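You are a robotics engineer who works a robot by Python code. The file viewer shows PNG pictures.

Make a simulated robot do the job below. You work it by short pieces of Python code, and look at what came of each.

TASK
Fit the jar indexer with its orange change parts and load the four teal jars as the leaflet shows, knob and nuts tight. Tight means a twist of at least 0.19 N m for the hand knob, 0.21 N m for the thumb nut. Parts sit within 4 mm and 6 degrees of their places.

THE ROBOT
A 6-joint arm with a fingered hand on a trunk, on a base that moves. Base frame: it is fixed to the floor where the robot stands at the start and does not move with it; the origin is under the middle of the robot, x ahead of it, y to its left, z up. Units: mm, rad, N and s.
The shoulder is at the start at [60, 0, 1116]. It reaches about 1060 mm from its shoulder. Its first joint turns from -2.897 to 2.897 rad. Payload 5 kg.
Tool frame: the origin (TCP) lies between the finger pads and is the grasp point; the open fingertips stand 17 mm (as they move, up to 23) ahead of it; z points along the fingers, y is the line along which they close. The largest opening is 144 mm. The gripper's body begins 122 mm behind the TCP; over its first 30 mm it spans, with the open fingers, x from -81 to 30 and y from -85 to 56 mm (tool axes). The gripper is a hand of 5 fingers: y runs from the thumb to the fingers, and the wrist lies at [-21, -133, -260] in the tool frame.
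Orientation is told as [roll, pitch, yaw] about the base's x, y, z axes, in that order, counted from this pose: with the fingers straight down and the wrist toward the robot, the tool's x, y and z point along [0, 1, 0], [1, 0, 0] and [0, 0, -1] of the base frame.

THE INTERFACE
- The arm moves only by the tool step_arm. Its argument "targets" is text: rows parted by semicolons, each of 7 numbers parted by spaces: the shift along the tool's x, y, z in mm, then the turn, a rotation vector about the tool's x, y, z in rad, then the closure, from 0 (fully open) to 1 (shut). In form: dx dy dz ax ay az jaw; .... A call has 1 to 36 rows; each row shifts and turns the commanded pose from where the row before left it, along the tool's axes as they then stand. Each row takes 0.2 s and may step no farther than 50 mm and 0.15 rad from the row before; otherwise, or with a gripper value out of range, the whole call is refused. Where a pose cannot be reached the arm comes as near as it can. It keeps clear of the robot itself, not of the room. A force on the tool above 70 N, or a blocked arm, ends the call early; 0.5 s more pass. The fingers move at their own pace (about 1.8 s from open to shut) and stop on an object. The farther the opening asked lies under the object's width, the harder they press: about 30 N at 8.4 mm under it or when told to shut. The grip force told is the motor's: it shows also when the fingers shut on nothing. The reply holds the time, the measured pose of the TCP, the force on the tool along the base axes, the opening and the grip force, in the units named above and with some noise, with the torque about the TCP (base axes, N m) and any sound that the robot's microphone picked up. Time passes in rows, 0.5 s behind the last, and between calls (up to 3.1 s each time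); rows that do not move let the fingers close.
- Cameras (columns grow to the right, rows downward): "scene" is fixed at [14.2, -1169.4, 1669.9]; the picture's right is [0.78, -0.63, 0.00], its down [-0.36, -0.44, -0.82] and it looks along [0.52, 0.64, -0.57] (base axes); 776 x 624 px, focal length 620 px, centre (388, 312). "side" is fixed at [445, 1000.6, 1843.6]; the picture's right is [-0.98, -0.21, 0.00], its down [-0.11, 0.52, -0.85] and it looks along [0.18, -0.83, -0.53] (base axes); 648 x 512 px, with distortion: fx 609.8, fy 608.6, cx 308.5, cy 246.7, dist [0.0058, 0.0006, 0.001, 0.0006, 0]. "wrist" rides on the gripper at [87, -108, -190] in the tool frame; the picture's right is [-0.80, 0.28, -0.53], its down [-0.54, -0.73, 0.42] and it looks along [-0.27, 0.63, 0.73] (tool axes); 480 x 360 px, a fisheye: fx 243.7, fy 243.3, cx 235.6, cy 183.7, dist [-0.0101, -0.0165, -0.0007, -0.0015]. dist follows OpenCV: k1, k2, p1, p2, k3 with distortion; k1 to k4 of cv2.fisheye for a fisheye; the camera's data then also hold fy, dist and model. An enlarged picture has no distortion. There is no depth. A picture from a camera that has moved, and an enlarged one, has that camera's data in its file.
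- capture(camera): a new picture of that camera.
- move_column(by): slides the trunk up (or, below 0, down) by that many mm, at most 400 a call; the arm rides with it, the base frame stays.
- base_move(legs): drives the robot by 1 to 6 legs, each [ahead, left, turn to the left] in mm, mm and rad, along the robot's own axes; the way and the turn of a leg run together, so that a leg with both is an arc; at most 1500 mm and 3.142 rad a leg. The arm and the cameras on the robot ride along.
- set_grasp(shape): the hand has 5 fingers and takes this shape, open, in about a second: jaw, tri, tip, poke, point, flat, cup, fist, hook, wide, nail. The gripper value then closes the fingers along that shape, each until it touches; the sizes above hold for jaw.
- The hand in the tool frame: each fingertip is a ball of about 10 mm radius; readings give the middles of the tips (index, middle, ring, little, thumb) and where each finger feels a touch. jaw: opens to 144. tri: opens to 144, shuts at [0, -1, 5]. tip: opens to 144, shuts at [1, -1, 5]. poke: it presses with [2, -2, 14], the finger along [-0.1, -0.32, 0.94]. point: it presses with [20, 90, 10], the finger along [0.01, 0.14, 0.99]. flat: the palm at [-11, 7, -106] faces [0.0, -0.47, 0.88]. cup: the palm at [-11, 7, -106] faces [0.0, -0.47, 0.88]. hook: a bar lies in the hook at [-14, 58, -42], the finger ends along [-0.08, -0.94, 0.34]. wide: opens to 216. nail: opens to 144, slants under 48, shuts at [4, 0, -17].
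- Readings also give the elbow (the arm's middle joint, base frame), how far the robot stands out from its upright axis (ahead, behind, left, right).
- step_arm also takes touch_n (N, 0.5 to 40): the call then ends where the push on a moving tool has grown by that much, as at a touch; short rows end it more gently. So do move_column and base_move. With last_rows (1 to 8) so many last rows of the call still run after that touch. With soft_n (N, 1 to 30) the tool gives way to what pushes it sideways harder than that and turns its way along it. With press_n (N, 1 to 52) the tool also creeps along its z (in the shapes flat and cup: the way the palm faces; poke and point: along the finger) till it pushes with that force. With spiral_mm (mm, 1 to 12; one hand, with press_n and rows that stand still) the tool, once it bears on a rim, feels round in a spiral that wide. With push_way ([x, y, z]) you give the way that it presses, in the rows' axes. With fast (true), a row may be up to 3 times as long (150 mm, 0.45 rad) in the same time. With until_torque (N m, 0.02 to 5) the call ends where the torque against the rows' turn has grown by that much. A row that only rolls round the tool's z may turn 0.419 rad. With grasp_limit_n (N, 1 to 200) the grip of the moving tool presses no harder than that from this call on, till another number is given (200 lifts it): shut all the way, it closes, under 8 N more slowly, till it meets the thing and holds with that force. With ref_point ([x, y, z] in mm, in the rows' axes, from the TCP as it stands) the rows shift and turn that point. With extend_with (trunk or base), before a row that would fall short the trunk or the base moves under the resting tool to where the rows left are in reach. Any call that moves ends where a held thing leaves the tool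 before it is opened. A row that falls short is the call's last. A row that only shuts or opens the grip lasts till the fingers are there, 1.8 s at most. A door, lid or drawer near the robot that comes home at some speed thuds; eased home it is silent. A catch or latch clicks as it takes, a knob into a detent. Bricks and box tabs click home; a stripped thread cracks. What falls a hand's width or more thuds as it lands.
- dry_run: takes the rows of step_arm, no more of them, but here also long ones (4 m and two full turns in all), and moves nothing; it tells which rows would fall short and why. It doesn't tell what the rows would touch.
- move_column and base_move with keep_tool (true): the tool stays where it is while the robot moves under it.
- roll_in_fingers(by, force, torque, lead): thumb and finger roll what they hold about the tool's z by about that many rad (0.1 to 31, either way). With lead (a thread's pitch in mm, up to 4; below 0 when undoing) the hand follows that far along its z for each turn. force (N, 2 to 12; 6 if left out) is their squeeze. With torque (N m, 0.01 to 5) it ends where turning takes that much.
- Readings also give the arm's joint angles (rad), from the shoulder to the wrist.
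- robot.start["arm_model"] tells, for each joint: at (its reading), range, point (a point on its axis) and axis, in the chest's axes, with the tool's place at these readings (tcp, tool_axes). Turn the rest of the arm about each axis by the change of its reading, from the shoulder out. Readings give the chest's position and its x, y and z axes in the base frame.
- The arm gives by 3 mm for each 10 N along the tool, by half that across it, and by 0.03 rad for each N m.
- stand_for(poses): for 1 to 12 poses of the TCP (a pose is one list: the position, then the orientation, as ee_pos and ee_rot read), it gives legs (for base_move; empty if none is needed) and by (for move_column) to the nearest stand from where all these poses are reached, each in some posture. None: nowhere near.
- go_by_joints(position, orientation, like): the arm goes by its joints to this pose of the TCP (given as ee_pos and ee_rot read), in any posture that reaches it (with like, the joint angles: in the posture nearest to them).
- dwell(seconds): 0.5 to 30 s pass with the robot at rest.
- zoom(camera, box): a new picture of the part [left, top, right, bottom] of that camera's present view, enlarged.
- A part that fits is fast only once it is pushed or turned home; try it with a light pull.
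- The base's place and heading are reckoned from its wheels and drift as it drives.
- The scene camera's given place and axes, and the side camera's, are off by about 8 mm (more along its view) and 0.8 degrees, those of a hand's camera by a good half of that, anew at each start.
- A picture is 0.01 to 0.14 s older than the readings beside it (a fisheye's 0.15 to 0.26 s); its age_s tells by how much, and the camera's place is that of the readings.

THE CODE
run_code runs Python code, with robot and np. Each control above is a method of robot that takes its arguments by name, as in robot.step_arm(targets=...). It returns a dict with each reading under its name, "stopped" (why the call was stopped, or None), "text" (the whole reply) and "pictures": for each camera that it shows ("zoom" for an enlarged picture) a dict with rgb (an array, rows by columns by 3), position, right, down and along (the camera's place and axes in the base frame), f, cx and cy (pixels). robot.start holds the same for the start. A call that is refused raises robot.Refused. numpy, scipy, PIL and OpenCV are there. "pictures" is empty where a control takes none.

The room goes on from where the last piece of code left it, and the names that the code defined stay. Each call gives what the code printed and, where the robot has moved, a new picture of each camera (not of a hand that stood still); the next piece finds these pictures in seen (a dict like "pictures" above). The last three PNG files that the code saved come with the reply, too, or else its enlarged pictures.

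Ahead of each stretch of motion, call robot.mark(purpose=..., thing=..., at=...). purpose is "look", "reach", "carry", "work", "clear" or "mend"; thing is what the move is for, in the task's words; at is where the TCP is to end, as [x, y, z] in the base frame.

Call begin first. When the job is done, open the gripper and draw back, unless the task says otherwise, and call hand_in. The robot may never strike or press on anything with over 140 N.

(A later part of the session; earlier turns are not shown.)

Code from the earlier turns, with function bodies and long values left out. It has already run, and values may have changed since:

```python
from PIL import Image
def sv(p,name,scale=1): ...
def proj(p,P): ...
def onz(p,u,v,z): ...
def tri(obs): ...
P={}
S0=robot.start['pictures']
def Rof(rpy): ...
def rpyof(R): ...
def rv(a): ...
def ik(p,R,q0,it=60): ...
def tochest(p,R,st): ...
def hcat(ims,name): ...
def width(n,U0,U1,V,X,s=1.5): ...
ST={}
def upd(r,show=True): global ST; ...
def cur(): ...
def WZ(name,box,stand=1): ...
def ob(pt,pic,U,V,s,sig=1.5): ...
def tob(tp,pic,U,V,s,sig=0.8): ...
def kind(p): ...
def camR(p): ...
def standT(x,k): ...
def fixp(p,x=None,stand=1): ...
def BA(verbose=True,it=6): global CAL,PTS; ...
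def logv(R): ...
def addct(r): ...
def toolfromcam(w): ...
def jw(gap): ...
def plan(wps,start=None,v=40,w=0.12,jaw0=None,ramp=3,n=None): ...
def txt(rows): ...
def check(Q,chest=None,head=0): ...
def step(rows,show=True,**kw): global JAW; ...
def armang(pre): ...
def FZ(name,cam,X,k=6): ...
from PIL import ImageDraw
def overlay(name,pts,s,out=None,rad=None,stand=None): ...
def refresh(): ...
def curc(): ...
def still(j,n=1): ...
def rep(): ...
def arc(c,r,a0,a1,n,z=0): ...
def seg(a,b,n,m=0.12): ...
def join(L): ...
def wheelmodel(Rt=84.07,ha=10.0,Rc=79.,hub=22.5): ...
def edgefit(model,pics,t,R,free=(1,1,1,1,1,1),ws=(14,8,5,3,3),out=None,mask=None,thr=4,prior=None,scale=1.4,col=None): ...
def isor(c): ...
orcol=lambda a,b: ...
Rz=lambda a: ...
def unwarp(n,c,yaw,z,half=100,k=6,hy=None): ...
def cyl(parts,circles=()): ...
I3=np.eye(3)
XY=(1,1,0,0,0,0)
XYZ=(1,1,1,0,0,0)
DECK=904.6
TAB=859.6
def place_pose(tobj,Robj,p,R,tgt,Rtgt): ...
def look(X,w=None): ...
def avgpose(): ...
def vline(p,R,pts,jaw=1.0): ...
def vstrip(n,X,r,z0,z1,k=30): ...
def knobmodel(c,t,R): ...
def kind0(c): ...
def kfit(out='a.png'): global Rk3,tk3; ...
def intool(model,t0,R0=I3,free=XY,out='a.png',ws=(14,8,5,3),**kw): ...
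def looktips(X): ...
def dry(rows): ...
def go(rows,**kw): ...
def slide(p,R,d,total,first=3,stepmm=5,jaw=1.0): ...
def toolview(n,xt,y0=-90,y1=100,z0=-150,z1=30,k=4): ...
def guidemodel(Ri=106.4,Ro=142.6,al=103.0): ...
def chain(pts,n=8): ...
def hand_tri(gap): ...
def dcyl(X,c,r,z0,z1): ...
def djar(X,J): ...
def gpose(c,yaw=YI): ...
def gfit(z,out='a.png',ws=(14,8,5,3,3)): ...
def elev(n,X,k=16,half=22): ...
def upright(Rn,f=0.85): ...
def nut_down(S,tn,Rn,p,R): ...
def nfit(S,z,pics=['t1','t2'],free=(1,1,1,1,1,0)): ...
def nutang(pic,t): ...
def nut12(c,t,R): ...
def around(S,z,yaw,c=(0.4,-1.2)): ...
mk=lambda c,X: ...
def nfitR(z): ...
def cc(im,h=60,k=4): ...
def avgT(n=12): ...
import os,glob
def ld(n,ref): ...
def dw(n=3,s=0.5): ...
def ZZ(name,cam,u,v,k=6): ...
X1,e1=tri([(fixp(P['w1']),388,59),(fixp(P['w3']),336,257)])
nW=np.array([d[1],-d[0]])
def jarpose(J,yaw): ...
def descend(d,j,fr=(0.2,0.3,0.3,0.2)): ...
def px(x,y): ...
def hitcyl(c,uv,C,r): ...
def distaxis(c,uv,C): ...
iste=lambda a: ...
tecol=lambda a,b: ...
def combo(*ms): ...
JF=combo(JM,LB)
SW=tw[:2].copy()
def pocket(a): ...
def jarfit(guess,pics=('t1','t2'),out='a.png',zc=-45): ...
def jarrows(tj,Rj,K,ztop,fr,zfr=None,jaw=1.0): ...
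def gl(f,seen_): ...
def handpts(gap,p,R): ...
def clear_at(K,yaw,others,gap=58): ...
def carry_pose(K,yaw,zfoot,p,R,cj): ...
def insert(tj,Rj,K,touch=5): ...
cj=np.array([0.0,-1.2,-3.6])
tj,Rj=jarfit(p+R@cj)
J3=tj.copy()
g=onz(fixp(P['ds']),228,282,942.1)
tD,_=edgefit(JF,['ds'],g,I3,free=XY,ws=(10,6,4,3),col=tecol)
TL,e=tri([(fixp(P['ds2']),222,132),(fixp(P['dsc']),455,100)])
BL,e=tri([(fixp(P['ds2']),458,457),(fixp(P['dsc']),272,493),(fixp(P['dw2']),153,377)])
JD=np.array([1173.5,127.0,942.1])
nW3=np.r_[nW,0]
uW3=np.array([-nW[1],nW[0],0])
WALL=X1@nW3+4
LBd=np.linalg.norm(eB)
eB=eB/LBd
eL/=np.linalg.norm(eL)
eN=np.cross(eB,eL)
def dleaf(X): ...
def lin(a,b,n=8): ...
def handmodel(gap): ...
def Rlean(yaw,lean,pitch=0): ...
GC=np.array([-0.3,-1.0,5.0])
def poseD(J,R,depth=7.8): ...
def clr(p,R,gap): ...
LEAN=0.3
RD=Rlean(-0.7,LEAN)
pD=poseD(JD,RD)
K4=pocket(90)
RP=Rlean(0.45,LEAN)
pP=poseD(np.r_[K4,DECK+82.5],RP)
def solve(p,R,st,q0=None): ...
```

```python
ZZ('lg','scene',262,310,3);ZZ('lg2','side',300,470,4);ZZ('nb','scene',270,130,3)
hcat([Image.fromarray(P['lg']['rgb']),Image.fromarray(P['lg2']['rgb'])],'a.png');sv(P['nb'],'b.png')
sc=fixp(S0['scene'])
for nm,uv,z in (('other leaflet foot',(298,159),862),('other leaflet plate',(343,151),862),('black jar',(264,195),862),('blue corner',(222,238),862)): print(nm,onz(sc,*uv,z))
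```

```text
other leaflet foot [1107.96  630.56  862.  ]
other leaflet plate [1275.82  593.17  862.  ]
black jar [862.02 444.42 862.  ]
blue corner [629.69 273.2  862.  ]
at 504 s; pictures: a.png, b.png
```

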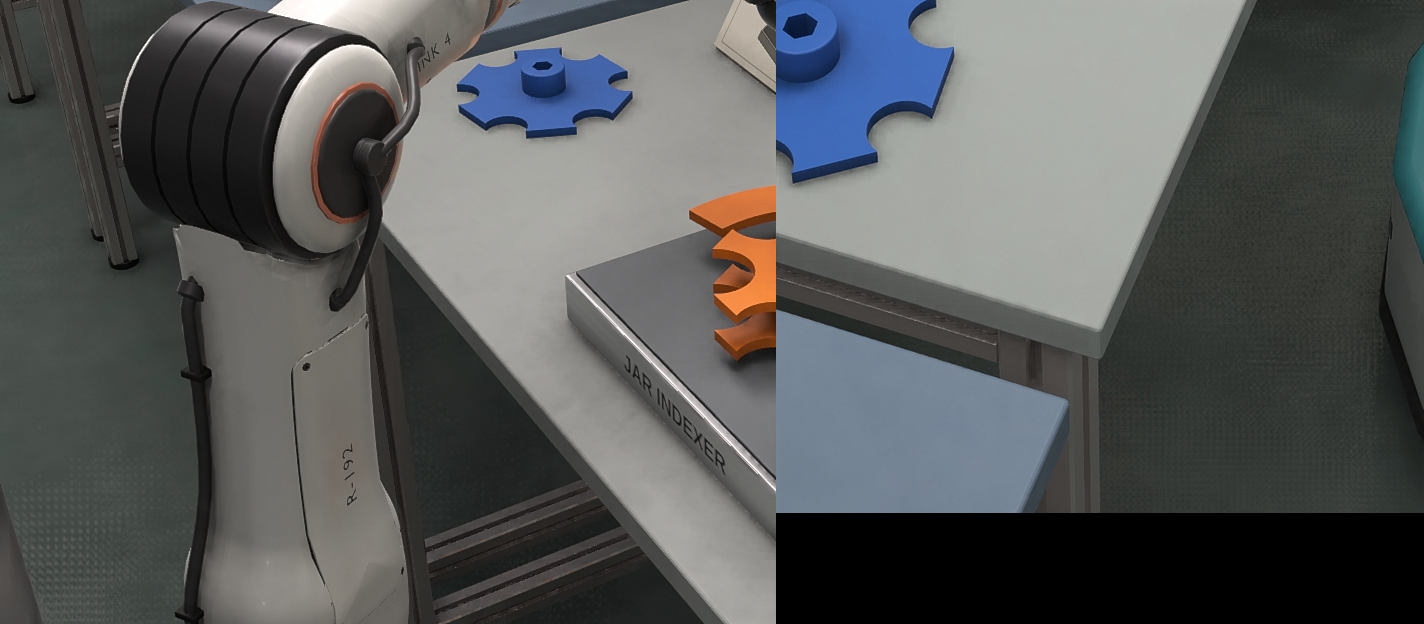

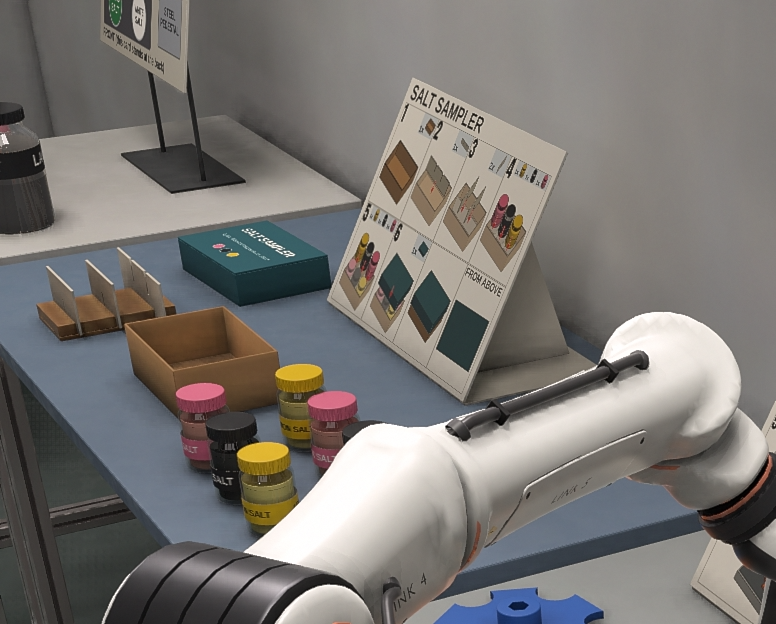

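```python
cn=onz(fixp(P['lg2']),326,331,TAB);print('corner',cn,cn@nW3,cn@uW3)
f_=sorted(glob.glob('/workdir/runs/start0/pics/*_scene.png'))
im=Image.open('/workdir/runs/start0/pics/435_scene.png').convert('RGB');im2=Image.fromarray(S0['scene']['rgb'])
leg=np.array([[X,Y,z] for X in (612,652) for Y in (277,317) for z in (100,300,500,780)],float);legw=leg[:,:1]*nW3+leg[:,1:2]*uW3+np.outer(leg[:,2],[0,0,1])
u=proj(sc,legw);ims=[]
for I in (im2,):
    I=I.crop((200,220,360,420)).resize((640,800),Image.BICUBIC);dr=ImageDraw.Draw(I)
    for a_,b_ in (u-[200,220])*4: dr.ellipse([a_-2,b_-2,a_+2,b_+2],fill=(0,255,0))
    ims.append(I)
hcat(ims,'a.png')
for yaw in (-0.7,-0.55):
  RD=Rlean(yaw,LEAN);pD=poseD(JD,RD)
  for dz in (160,240):
    for X,Y in ((330,60),(345,40),(360,20),(320,80)):
        b=X*nW+Y*uW3[:2];st=(b[0],b[1],0,907+dz)
        o=[solve(p_,R_,st) for p_,R_ in ((pD,RD),(pD+[-8,20,45],RD),(pP+[0,0,75],RP),(pP,RP))]
        print(yaw,dz,X,Y,b.round(),'leg',round(np.hypot(612-X,277-Y)-319),'err',[round(float(s[1]),1) for s in o],'sv',[int(s[2]) for s in o],'qD',o[1][0],'qP',o[3][0])
```

```text
corner [633.24 251.69 859.6 ] 593.7974357630414 334.2865084492351
-0.7 160 330 60 [335.  15.] leg 37 err [0.0, 5.0, 0.0, 0.0] sv [19, 15, 112, 102] qD [-0.35  1.32  0.    0.05 -1.35  1.99  0.2 ] qP [ 0.98 -0.09  0.    2.22  0.61  0.97 -2.33]
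-0.7 160 345 40 [347.  -7.] leg 38 err [0.0, 0.6, 0.0, 0.0] sv [27, 0, 108, 100] qD [-0.39  1.23  0.    0.21 -1.33  1.95  0.29] qP [ 0.97 -0.16  0.    2.29  0.61  0.96 -2.33]
-0.7 160 360 20 [359. -28.] leg 41 err [0.0, 0.0, 0.0, 0.0] sv [32, 13, 104, 97] qD [-0.42  1.16  0.    0.34 -1.32  1.91  0.38] qP [ 0.96 -0.23  0.    2.35  0.61  0.96 -2.32]
-0.7 160 320 80 [328.  36.] leg 33 err [0.0, 4.8, 0.0, 0.0] sv [18, 14, 116, 105] qD [-0.32  1.31  0.    0.06 -1.33  1.96  0.2 ] qP [ 0.99 -0.03  0.    2.15  0.6   0.98 -2.35]
-0.7 240 330 60 [335.  15.] leg 37 err [0.0, 0.0, 0.0, 0.0] sv [35, 30, 102, 89] qD [-0.35  1.17  0.    0.52 -1.21  1.66  0.56] qP [ 0.98  0.05  0.    2.3   0.84  0.82 -2.55]
-0.7 240 345 40 [347.  -7.] leg 38 err [0.0, 0.0, 0.0, 0.0] sv [40, 35, 99, 87] qD [-0.39  1.14  0.    0.58 -1.21  1.66  0.6 ] qP [ 0.97 -0.01  0.    2.37  0.85  0.81 -2.55]
-0.7 240 360 20 [359. -28.] leg 41 err [0.0, 0.0, 0.0, 0.0] sv [43, 38, 96, 85] qD [-0.42  1.12  0.    0.61 -1.22  1.68  0.63] qP [ 0.96 -0.08  0.    2.44  0.86  0.8  -2.56]
-0.7 240 320 80 [328.  36.] leg 33 err [0.0, 0.0, 0.0, 0.0] sv [34, 30, 104, 91] qD [-0.32  1.17  0.    0.53 -1.2   1.63  0.55] qP [ 0.99  0.1   0.    2.23  0.82  0.84 -2.55]
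-0.55 160 330 60 [335.  15.] leg 37 err [0.0, 0.0, 0.0, 0.0] sv [47, 39, 112, 102] qD [-0.35  1.    0.    0.62 -1.16  1.59  0.43] qP [ 0.98 -0.09  0.    2.22  0.61  0.97 -2.33]
-0.55 160 345 40 [347.  -7.] leg 38 err [0.0, 0.0, 0.0, 0.0] sv [51, 43, 108, 100] qD [-0.38  0.98  0.    0.66 -1.17  1.6   0.46] qP [ 0.97 -0.16  0.    2.29  0.61  0.96 -2.33]
-0.55 160 360 20 [359. -28.] leg 41 err [0.0, 0.0, 0.0, 0.0] sv [53, 45, 104, 97] qD [-0.42  0.96  0.    0.69 -1.18  1.62  0.49] qP [ 0.96 -0.23  0.    2.35  0.61  0.96 -2.32]
-0.55 160 320 80 [328.  36.] leg 33 err [0.0, 0.0, 0.0, 0.0] sv [47, 39, 116, 105] qD [-0.32  1.    0.    0.62 -1.15  1.57  0.42] qP [ 0.99 -0.03  0.    2.15  0.6   0.98 -2.35]
-0.55 240 330 60 [335.  15.] leg 37 err [0.0, 0.0, 0.0, 0.0] sv [55, 52, 102, 89] qD [-0.35  1.03  0.    0.77 -1.13  1.42  0.62] qP [ 0.98  0.05  0.    2.3   0.84  0.82 -2.55]
-0.55 240 345 40 [347.  -7.] leg 38 err [0.0, 0.0, 0.0, 0.0] sv [58, 55, 99, 87] qD [-0.38  1.01  0.    0.81 -1.14  1.44  0.65] qP [ 0.97 -0.01  0.    2.37  0.85  0.81 -2.55]
-0.55 240 360 20 [359. -28.] leg 41 err [0.0, 0.0, 0.0, 0.0] sv [60, 56, 96, 85] qD [-0.42  1.    0.    0.83 -1.15  1.45  0.67] qP [ 0.96 -0.08  0.    2.44  0.86  0.8  -2.56]
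-0.55 240 320 80 [328.  36.] leg 33 err [0.0, 0.0, 0.0, 0.0] sv [54, 52, 104, 91] qD [-0.32  1.03  0.    0.78 -1.12  1.4   0.6 ] qP [ 0.99  0.1   0.    2.23  0.82  0.84 -2.55]
at 504 s; pictures: a.png
```

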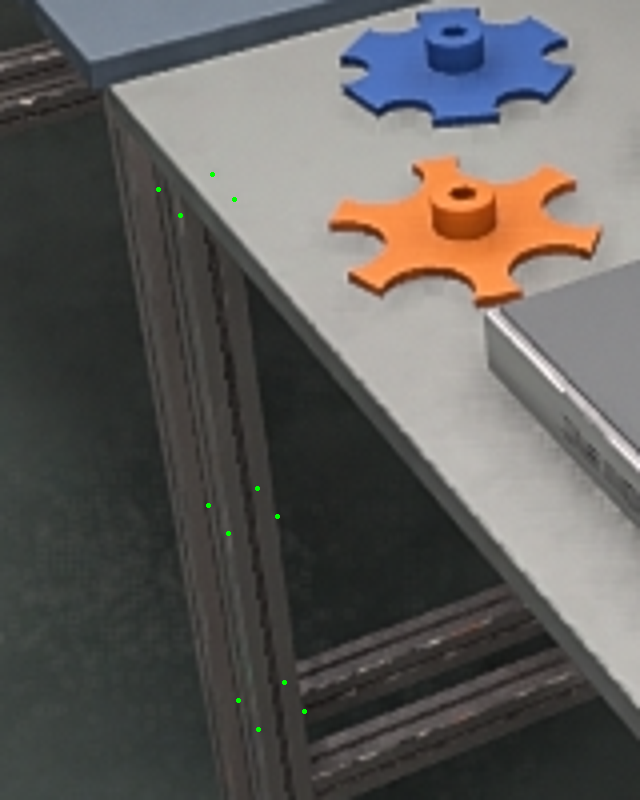

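```python
robot.mark(purpose='clear',thing='teal jar',at=[814,-342,1184])
r=step(still(jw(58),1),show=False);print(r['finger_gap'],r.get('touch'),r['stopped'])
assert r['finger_gap']>54 and not r.get('touch')
r=upd(robot.move_column(by=200))
robot.mark(purpose='reach',thing='teal jar',at=[1175,128,939])
r=upd(robot.base_move(legs=[[117.5,469.4,0]]));print(r['robot x, y, heading'])
```

```text
57.8 None None
time_s: 508.6
ee_pos: [814.1, -340.3, 1183.9]
ee_rot: [0.015, -0.01, -0.546]
ft_force: [0.4, 0.1, 0.9]
wrist_torque: [0.01, -0.02, 0.03]
finger_gap: 58.2
gripper_force: 0.1
shape: tri
fingertips: [[12.1, 38.9, 6.7], [-13.1, 38.2, 4.9], [-35.3, -10.2, -78.8], [-51.8, -12.4, -87.7], [-0.3, -40.3, 3.5]]
joint angles: [-0.442, -0.024, 0.0, 1.733, -0.962, 1.3, 0.815]
chest position: [224.7, -479.5, 1105.4]
time_s: 511.5
ee_pos: [931.0, 123.2, 1184.8]
ee_rot: [0.015, -0.012, -0.551]
ft_force: [0.5, -0.9, 0.9]
wrist_torque: [0.05, -0.01, 0.0]
finger_gap: 58.2
gripper_force: 0.0
shape: tri
fingertips: [[12.1, 38.9, 6.7], [-13.1, 38.2, 4.9], [-35.5, -9.4, -79.2], [-51.8, -12.4, -87.7], [-0.3, -40.3, 3.5]]
joint angles: [-0.442, -0.026, 0.0, 1.735, -0.963, 1.3, 0.815]
chest position: [341.3, -12.5, 1105.1]
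[342.1, -12.6, -0.011]
at 512 s; pictures: scene, wrist, side
```

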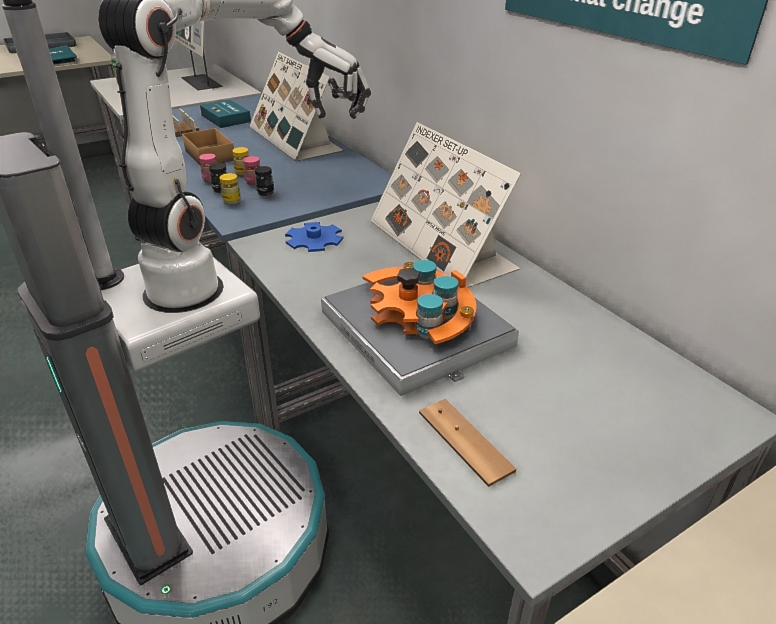

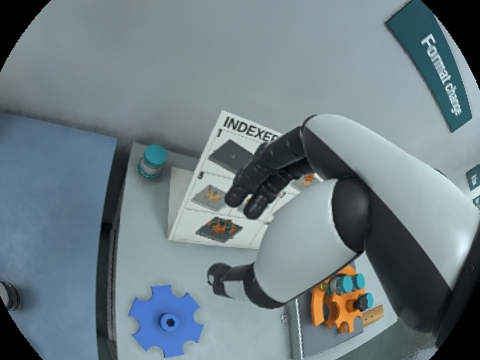

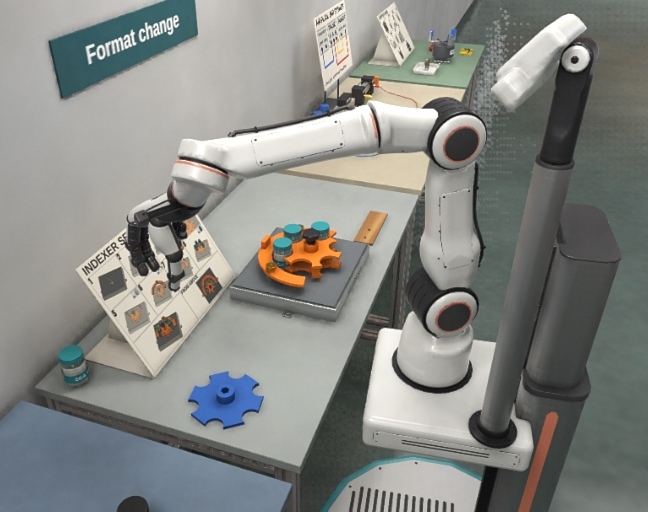

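```python
p,R=avgpose()
FZ('t1','scene',p);FZ('t2','side',p)
tp=np.array(ST['fingertips']);TW=p+tp@R.T
hcat([overlay('t1',TW[[0,1,4]],1,None,10),overlay('t2',TW[[0,1,4]],1,None,10)],'b.png')
WZ('dw3',[110,115,200,205]);WZ('dw4',[130,90,290,250])
tq,_=edgefit(JF,['dw3'],JD,I3,free=XY,ws=(40,25,14,8,4,3),col=tecol,out='a.png');print('offset odom-world',tq-JD)
overlay('dw4',np.array([TL,BL]),1,None,2).save('c.png')
```

```text
fit [1173.6   123.41  942.1 ] rpy [0. 0. 0.] n [104] med [0.15]
offset odom-world [ 0.1  -3.59  0.  ]
at 512 s; pictures: b.png, a.png, c.png
```

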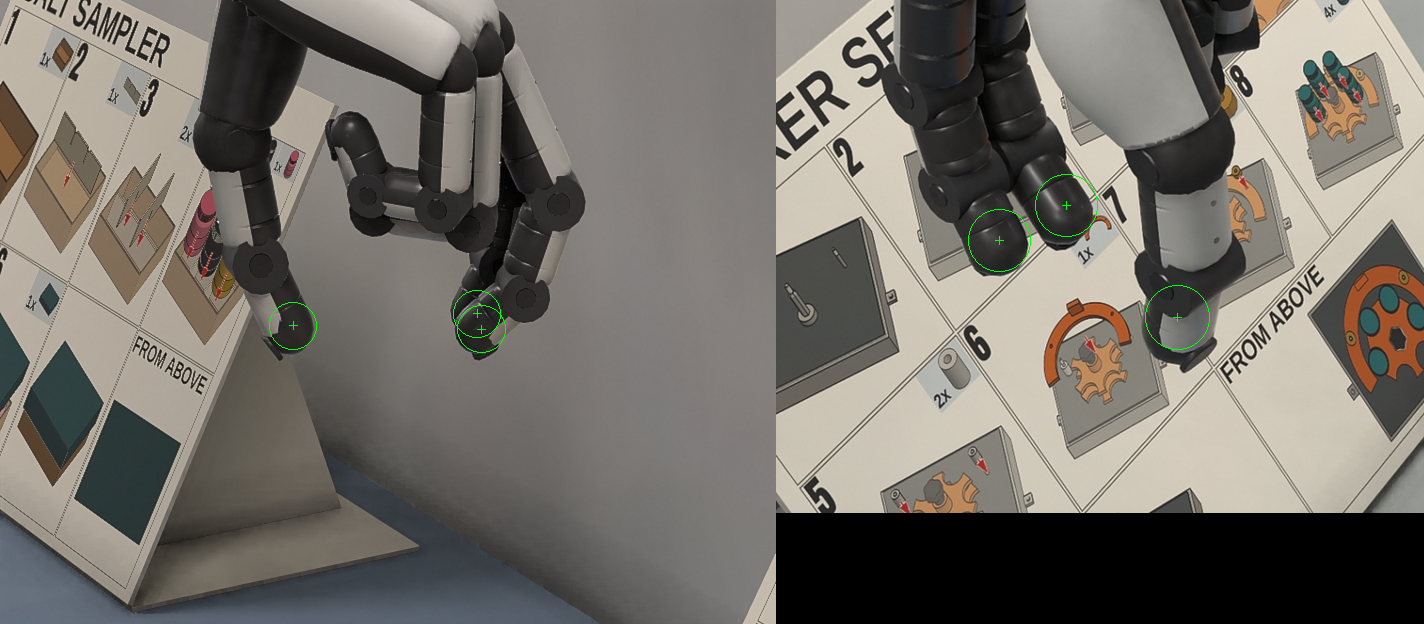

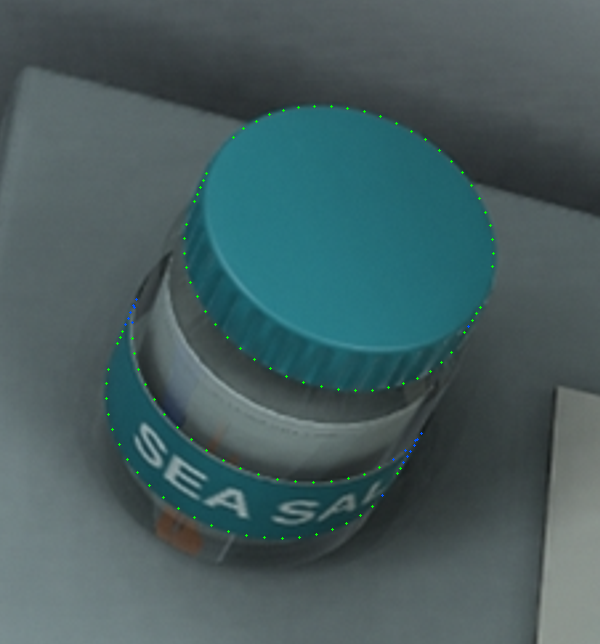

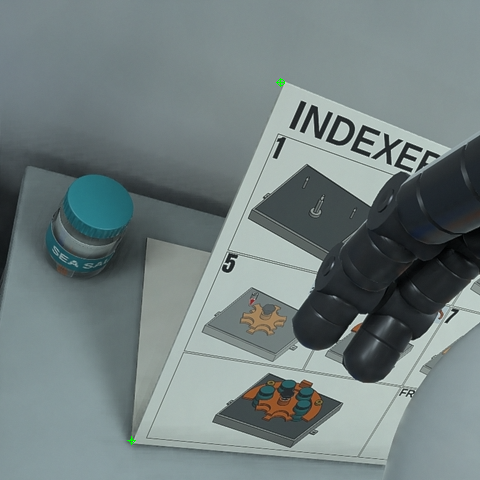

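```python
JDo=np.array([1173.5,125.0,942.1])
RD=Rlean(-0.62,LEAN);pD=poseD(JDo,RD);eD=rpyof(RD)
def pathclr(Q,gap,J=None,held=False):
    out=[]
    for k in Q:
        R_=Rof(k[3:6]);H=handmodel(gap);X=k[:3]+H[:,:3]@R_.T
        nails=k[:3]+np.array([[17,gap/2+12,18],[-17,gap/2+12,18],[5,-gap/2-14,18],[-5,-gap/2-14,18]])@R_.T
        o=[(dleaf(X)-H[:,3]).min(),(WALL-X@nW3-H[:,3]).min()]
        if J is not None: o.append(min((djar(X,J)-H[:,3]).min(),djar(nails,J).min()))
        if held:
            c_=k[:3]+R_@cj;ax_=lin(c_,c_-[0,0,82.5]);o.append(dleaf(ax_).min()-28)
        out.append(o)
    return np.array(out)
p,R=avgpose();e0=rpyof(R)
rows,Q=plan([(np.array([1030,185,1095]),e0*0.35+eD*0.65,jw(64)),(np.array([1130,170,1012]),eD,jw(64)),(pD+[-2,3,33],eD,jw(64))],start=(p,R),v=30,ramp=3)
print(np.c_[Q[:,:6],pathclr(Q,64,JDo)]);check(Q,head=-0.006);print(dry(rows))
Qd=np.array([np.r_[pD+np.array([-2,3,33])*f,eD] for f in (0.75,0.5,0.25,0)]);print(pathclr(Qd,64,JDo))
```

```text
[[ 936.24  130.07 1178.92   -0.     -0.01   -0.55  162.04  257.9   274.79]
 [ 947.78  141.81 1168.21   -0.03   -0.01   -0.56  148.61  247.74  259.15]
 [ 965.96  157.94 1151.58   -0.07   -0.01   -0.57  129.2   231.41  235.51]
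 [ 985.41  171.46 1134.1    -0.11   -0.01   -0.58  110.69  213.45  211.27]
 [1006.25  181.04 1115.67   -0.15   -0.01   -0.59   92.75  193.59  185.9 ]
 [1028.22  184.98 1096.54   -0.19   -0.     -0.6    75.01  171.87  159.12]
 [1050.72  184.22 1077.55   -0.22   -0.     -0.6    59.68  149.01  131.89]
 [1073.47  181.89 1058.97   -0.25   -0.     -0.61   52.61  125.7   105.52]
 [1096.15  178.23 1040.54   -0.28   -0.     -0.62   54.24  102.33   80.68]
 [1118.47  173.25 1021.98   -0.3    -0.     -0.62   44.12   79.27   58.39]
 [1139.72  165.32 1003.33   -0.3     0.     -0.62   36.89   57.11   39.01]
 [1157.65  148.83  986.9    -0.3     0.     -0.62   24.67   37.13   22.68]
 [1168.24  135.66  976.9    -0.3     0.     -0.62   22.67   24.87   17.15]
 [1173.34  128.85  971.99   -0.3     0.     -0.62   23.17   18.91   15.97]]
n 14 max err 0.0 min sv 36.0 max dq 0.13 q [-0.37  1.09  0.    0.59 -1.18  1.61  0.52]
every row is in reach
[[25.56 18.31 10.56]
 [28.3  17.71  7.43]
 [30.99 17.12  7.4 ]
 [33.15 16.52  6.5 ]]
at 512 s; pictures: scene, wrist, side
```

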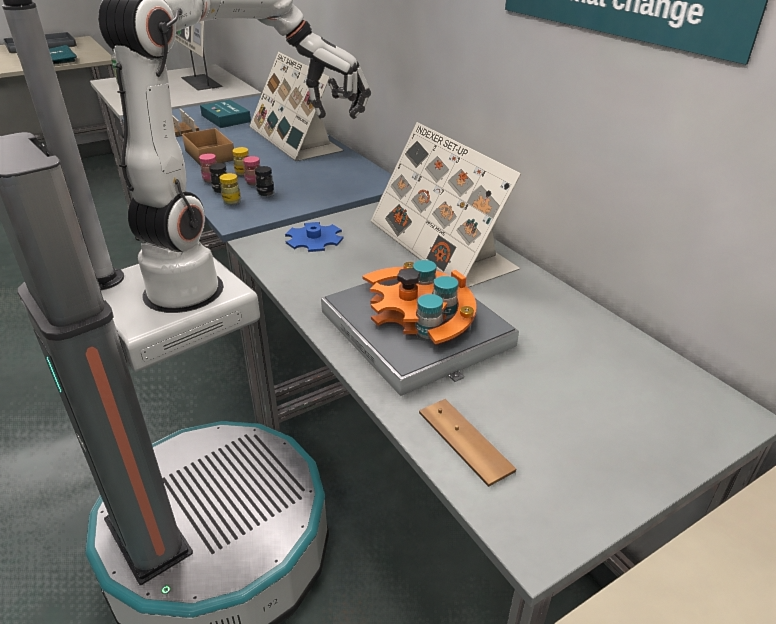

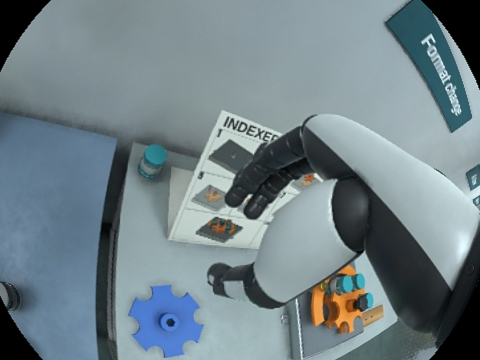

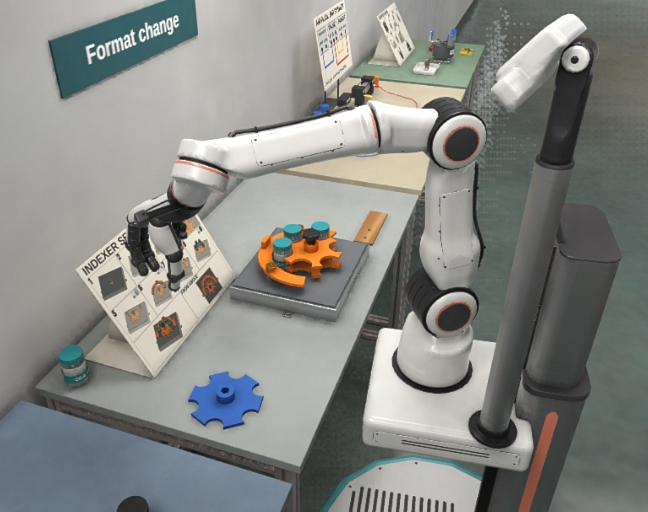

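```python
rows,Q=plan([(np.array([1030,188,1095]),e0*0.35+eD*0.65,jw(64)),(np.array([1128,175,1012]),eD,jw(64)),(pD+[-7,10,34],eD,jw(64))],start=(p,R),v=28,ramp=3)
print(pathclr(Q,64,JDo).min(0));r=go(rows)
FZ('t2','side',JD+[0,0,60],3);FZ('t1','scene',[1150,100,1080],4);WZ('t3',[150,140,310,300])
hcat([Image.fromarray(P['t2']['rgb']),Image.fromarray(P['t1']['rgb'])],'b.png')
tq,pc,Rc_=intool(JF,JDo,out='a.png',col=tecol,ws=(25,14,8,5,3));p,R=avgpose();print(tq,'in tool',Rc_.T@(tq-pc),'pc',pc,'p',p,np.degrees(rpyof(Rc_)))
```

```text
[24.06 24.8  13.55]
time_s: 515.1
ee_pos: [1168.1, 136.8, 971.5]
ee_rot: [-0.303, 0.0, -0.621]
ft_force: [0.6, 0.0, -0.5]
wrist_torque: [0.02, 0.04, -0.01]
finger_gap: 62.2
gripper_force: 0.1
shape: tri
fingertips: [[12.5, 40.9, 5.8], [-12.7, 42.6, 6.0], [-35.1, -10.4, -78.8], [-51.8, -12.4, -87.7], [0.2, -43.1, 4.4]]
joint angles: [-0.38, 1.086, 0.0, 0.6, -1.192, 1.62, 0.534]
joints allow a turn about the tool's z of: [0.0, -1.396]
chest position: [342.8, -11.6, 1104.6]
fit [1173.76  124.44  942.1 ] rpy [0. 0. 0.] n [105] med [0.12]
[1173.76  124.44  942.1 ] in tool [ 1.21 10.62 30.22] pc [1169.66  137.03  971.3 ] p [1168.88  136.91  971.4 ] [-17.32  -0.11 -35.67]
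at 515 s; pictures: scene, wrist, side, b.png, a.png
```

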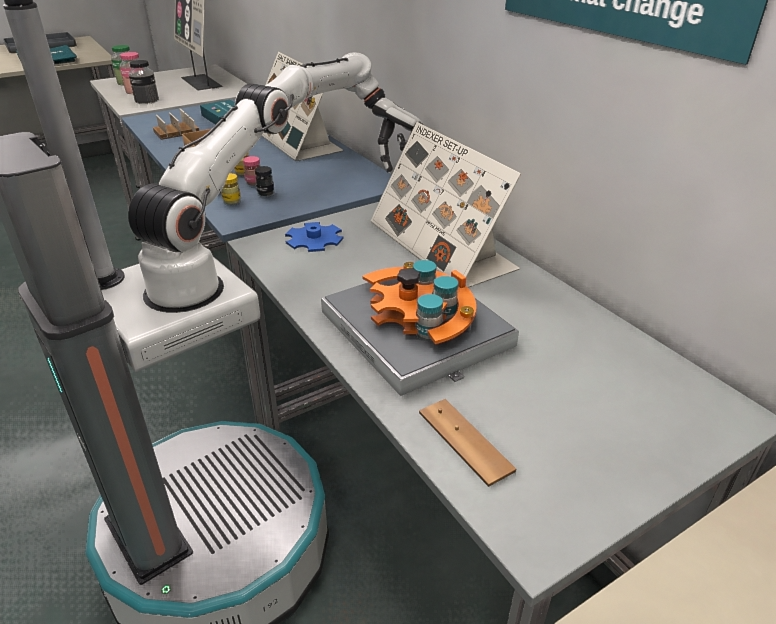

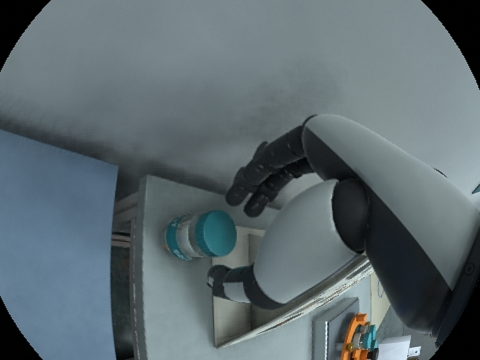

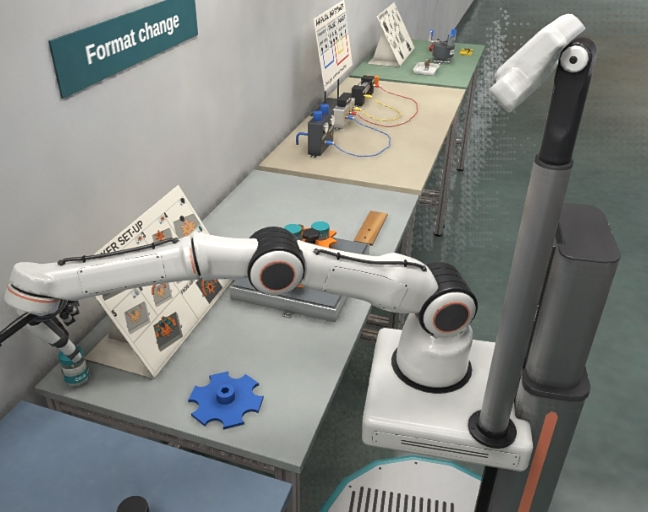

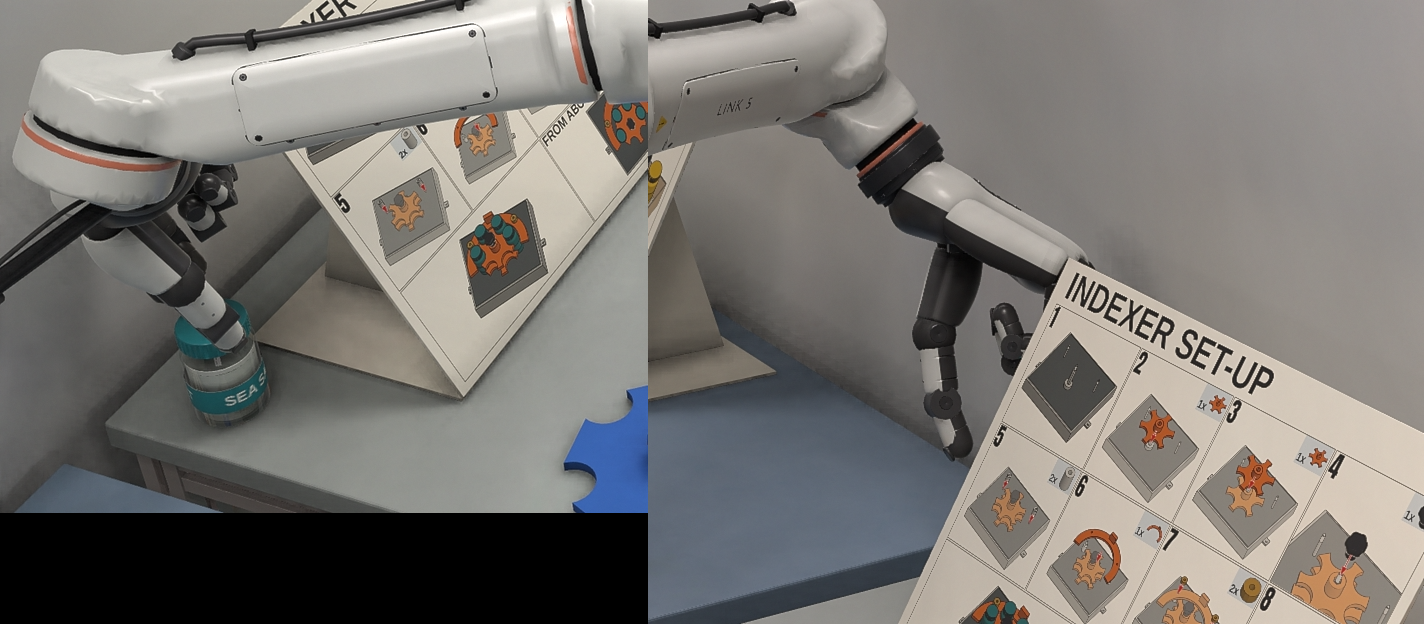

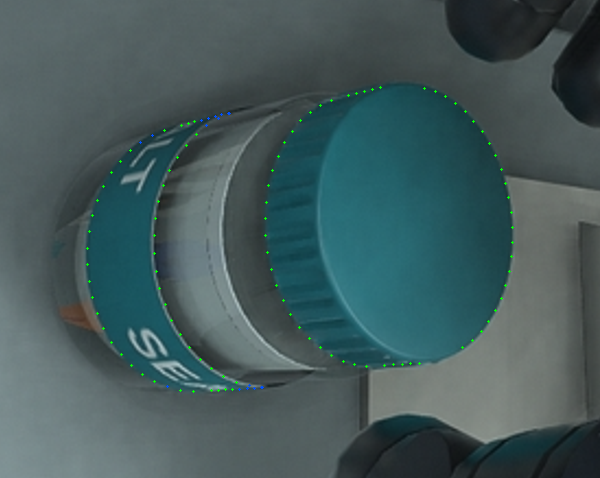

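```python
dl=poseD(tq,Rc_)-pc;print(dl)
pts=[(p+np.r_[dl[:2]*a,dl[2]*b],R) for a,b in ((0.45,0.08),(0.85,0.22),(1,0.45),(1,0.75),(1,1))]
rows=vline(p,R,pts,jw(64))
r=go(rows,touch_n=4)
if not r['stopped'] and not r.get('touch'):
    WZ('t3',[150,140,310,300]);tq,pc,Rc_=intool(JF,JDo,out='a.png',col=tecol,ws=(14,8,5,3));res=Rc_.T@(poseD(tq,Rc_)-pc);print('residual',res)
    if np.linalg.norm(res[:2])<2.5:
        r=go(still(1,5),grasp_limit_n=18)
        WZ('t3',[150,140,310,300]);tq,pc,Rc_=intool(JF,JDo,out='a.png',col=tecol,ws=(14,8,5,3));cj=Rc_.T@(tq-pc);print('jar in tool',cj)
FZ('t2','side',JD+[0,0,0],6);sv(P['t2'],'b.png')
```

```text
[  5.94 -11.73 -32.31]
time_s: 517.0
ee_pos: [1174.5, 123.9, 939.1]
ee_rot: [-0.303, 0.0, -0.621]
ft_force: [-0.3, 0.1, -0.5]
wrist_torque: [-0.01, 0.01, -0.01]
finger_gap: 62.2
gripper_force: 0.1
shape: tri
fingertips: [[12.5, 40.9, 5.8], [-12.7, 42.6, 6.0], [-35.1, -10.4, -78.8], [-51.8, -12.4, -87.7], [0.2, -43.1, 4.4]]
joint angles: [-0.363, 1.105, 0.0, 0.644, -1.171, 1.545, 0.593]
joints allow a turn about the tool's z of: [0.175, -1.396]
chest position: [343.0, -11.7, 1104.5]
fit [1174.43  128.56  942.1 ] rpy [0. 0. 0.] n [108] med [0.17]
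residual [ 2.21 -0.85 -0.88]
time_s: 519.1
ee_pos: [1174.6, 123.5, 939.3]
ee_rot: [-0.301, -0.002, -0.621]
ft_force: [-0.8, -0.1, 0.8]
mean force: [-0.21, 0.08, 0.0]
wrist_torque: [0.0, -0.02, -0.04]
finger_gap: 39.8
gripper_force: 17.9
shape: tri
fingertips: [[12.8, 29.4, 6.6], [-11.9, 28.6, 5.0], [-34.7, -9.2, -89.9], [-51.8, -9.0, -98.3], [-0.6, -34.1, 4.1]]
touch: [[10.5, 23.9, 6.6], [-9.4, 21.8, 4.3], -, -, [0.2, -26.3, 4.0]]
joint angles: [-0.363, 1.101, 0.0, 0.648, -1.169, 1.539, 0.599]
joints allow a turn about the tool's z of: [0.175, -1.396]
chest position: [342.8, -11.7, 1104.6]
fit [1174.15  125.79  942.1 ] rpy [0. 0. 0.] n [97] med [0.22]
jar in tool [-2.33 -0.71 -2.42]
at 519 s; pictures: scene, wrist, side, a.png, b.png
```

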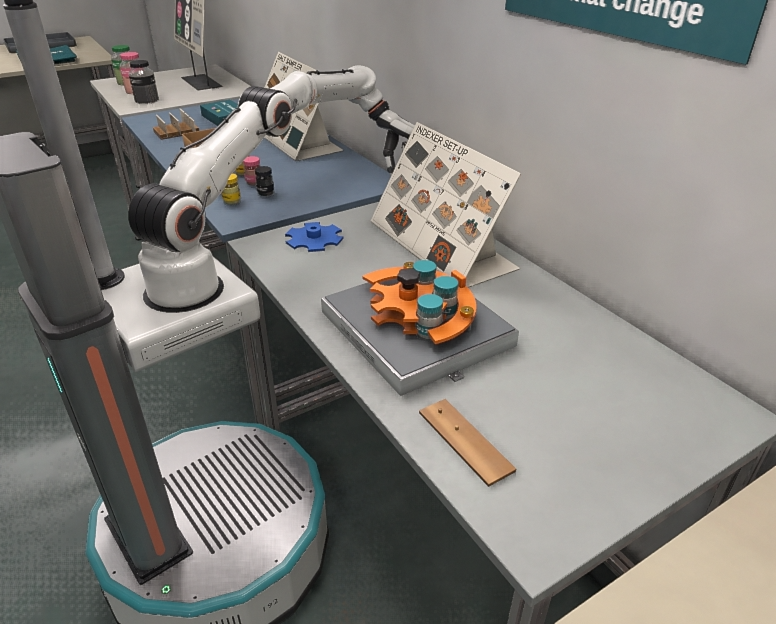

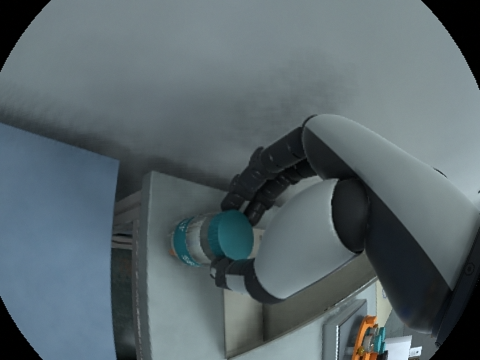

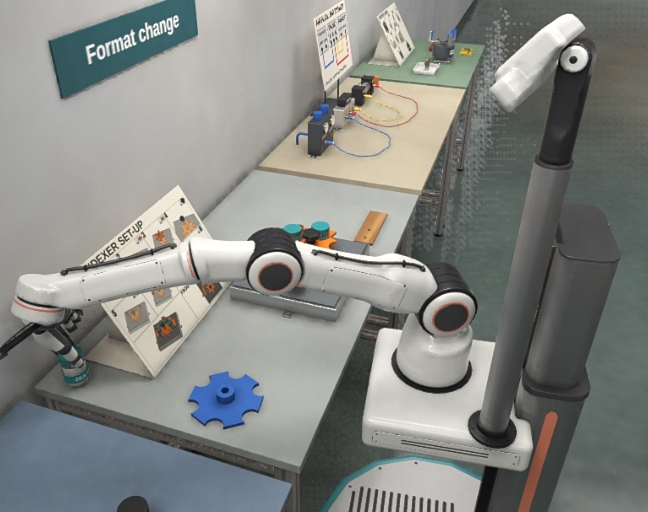

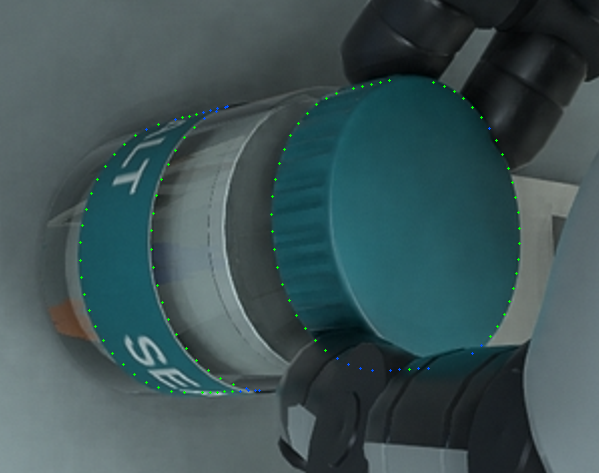

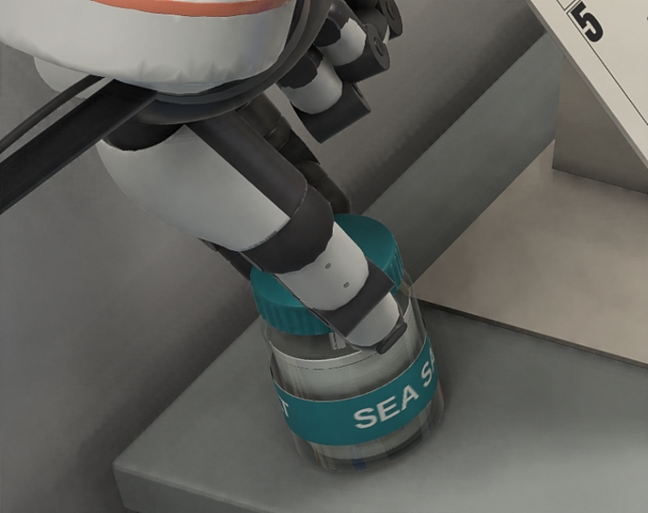

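```python
p,R=avgpose();e0=rpyof(R);K=pocket(90)
for yy in (0.2,0.35,0.45,0.6):
    pt,Rt=carry_pose(K,yy,DECK,p,R,cj);H=handmodel(58);X=pt+H[:,:3]@Rt.T
    print(yy,'knob',(dcyl(X,SW,24.5,985,1008.5)-H[:,3]).min().round(1),'J3',(djar(X,J3)-H[:,3]).min().round(1),'nail z',(pt+np.array([17.5,40,18])@Rt.T).round(1))
pt,Rt=carry_pose(K+[0,-1.5],0.45,954.6+10,p,R,cj);e1=rpyof(Rt)
mix=lambda f:e0*(1-f)+e1*f
rows,Q=plan([(p+[-5,9,18],e0,1),(np.array([1118,172,1005]),e0,1),(np.array([1000,160,1050]),mix(0.1),1),(np.array([865,10,1060]),mix(0.45),1),(np.array([780,-175,1058]),mix(0.85),1),(pt,e1,1)],start=(p,R),v=32,ramp=3)
print(np.c_[Q[:,:6],pathclr(Q,48,None,True)]);check(Q,head=-0.006);print(dry(rows))
```

```text
0.2 knob 40.3 J3 11.8 nail z [ 788.3 -270.3  961.8]
0.35 knob 34.4 J3 17.5 nail z [ 784.8 -264.9  961.8]
0.45 knob 30.4 J3 21.5 nail z [ 782.  -261.7  961.8]
0.6 knob 24.5 J3 27.3 nail z [ 777.3 -257.3  961.8]
[[1173.06  129.45  948.61   -0.3    -0.     -0.62   30.99   24.36   84.01]
 [1165.61  139.87  965.32   -0.3    -0.     -0.62   27.35   33.14   77.27]
 [1147.88  157.96  984.34   -0.3    -0.     -0.62   30.64   53.14   72.61]
 [1124.55  171.16 1000.99   -0.3    -0.     -0.62   40.85   78.03   71.16]
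 [1096.95  171.41 1016.52   -0.3    -0.     -0.62   46.53  105.2    65.46]
 [1068.17  169.34 1029.73   -0.3    -0.     -0.59   44.1   132.79   59.33]
 [1038.59  166.13 1040.77   -0.3    -0.     -0.56   45.46  160.79   55.46]
 [1008.22  161.56 1048.75   -0.3    -0.     -0.53   59.28  189.23   60.9 ]
 [ 978.49  151.7  1052.42   -0.3    -0.     -0.48   75.75  216.21   69.85]
 [ 953.31  132.66 1054.96   -0.3    -0.     -0.42   90.09  237.45   77.79]
 [ 931.81  109.41 1056.84   -0.3    -0.     -0.37  104.98  254.65   88.77]
 [ 912.65   84.14 1058.24   -0.3    -0.     -0.31  118.14  269.47  102.56]
 [ 894.95   57.81 1059.23   -0.3    -0.     -0.25  129.88  282.93  115.14]
 [ 878.03   30.95 1059.84   -0.3    -0.     -0.19  140.83  295.77  126.79]
 [ 861.27    3.99 1060.     -0.3    -0.     -0.12  151.56  308.71  138.07]
 [ 845.27  -23.43 1059.92   -0.3    -0.     -0.06  161.64  321.14  148.51]
 [ 830.44  -51.5  1059.75   -0.3    -0.      0.01  170.81  332.67  157.8 ]
 [ 816.73  -80.12 1059.49   -0.3    -0.      0.09  179.16  343.38  166.04]
 [ 804.08 -109.24 1059.13   -0.3    -0.      0.16  186.73  353.27  173.25]
 [ 792.5  -138.79 1058.68   -0.3    -0.      0.22  193.47  362.25  179.45]
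 [ 782.02 -168.76 1058.13   -0.3    -0.      0.28  199.3   370.16  184.62]
 [ 772.65 -199.05 1056.74   -0.3    -0.      0.33  203.78  376.91  188.4 ]
 [ 764.3  -229.49 1053.45   -0.3    -0.      0.37  206.45  382.6   190.33]
 [ 757.03 -260.07 1048.99   -0.3    -0.      0.41  207.6   387.14  190.74]
 [ 752.81 -280.56 1045.73   -0.3    -0.      0.44  207.67  389.49  190.38]
 [ 750.9  -290.83 1044.1    -0.3    -0.      0.45  207.53  390.45  190.04]]
n 26 max err 0.0 min sv 42.0 max dq 0.44 q [ 0.95 -0.19  0.    2.26  0.56  1.   -2.27]
would fall short: row 21, 22, 23, 24, 25, 26 (row 21: the arm would meet the robot's body; short by 7.0 mm and 0.017 rad; another posture of the arm reaches the last pose; with extend_with the robot looks for a place from which the rows are in reach)
at 519 s; pictures: scene, wrist, side
```

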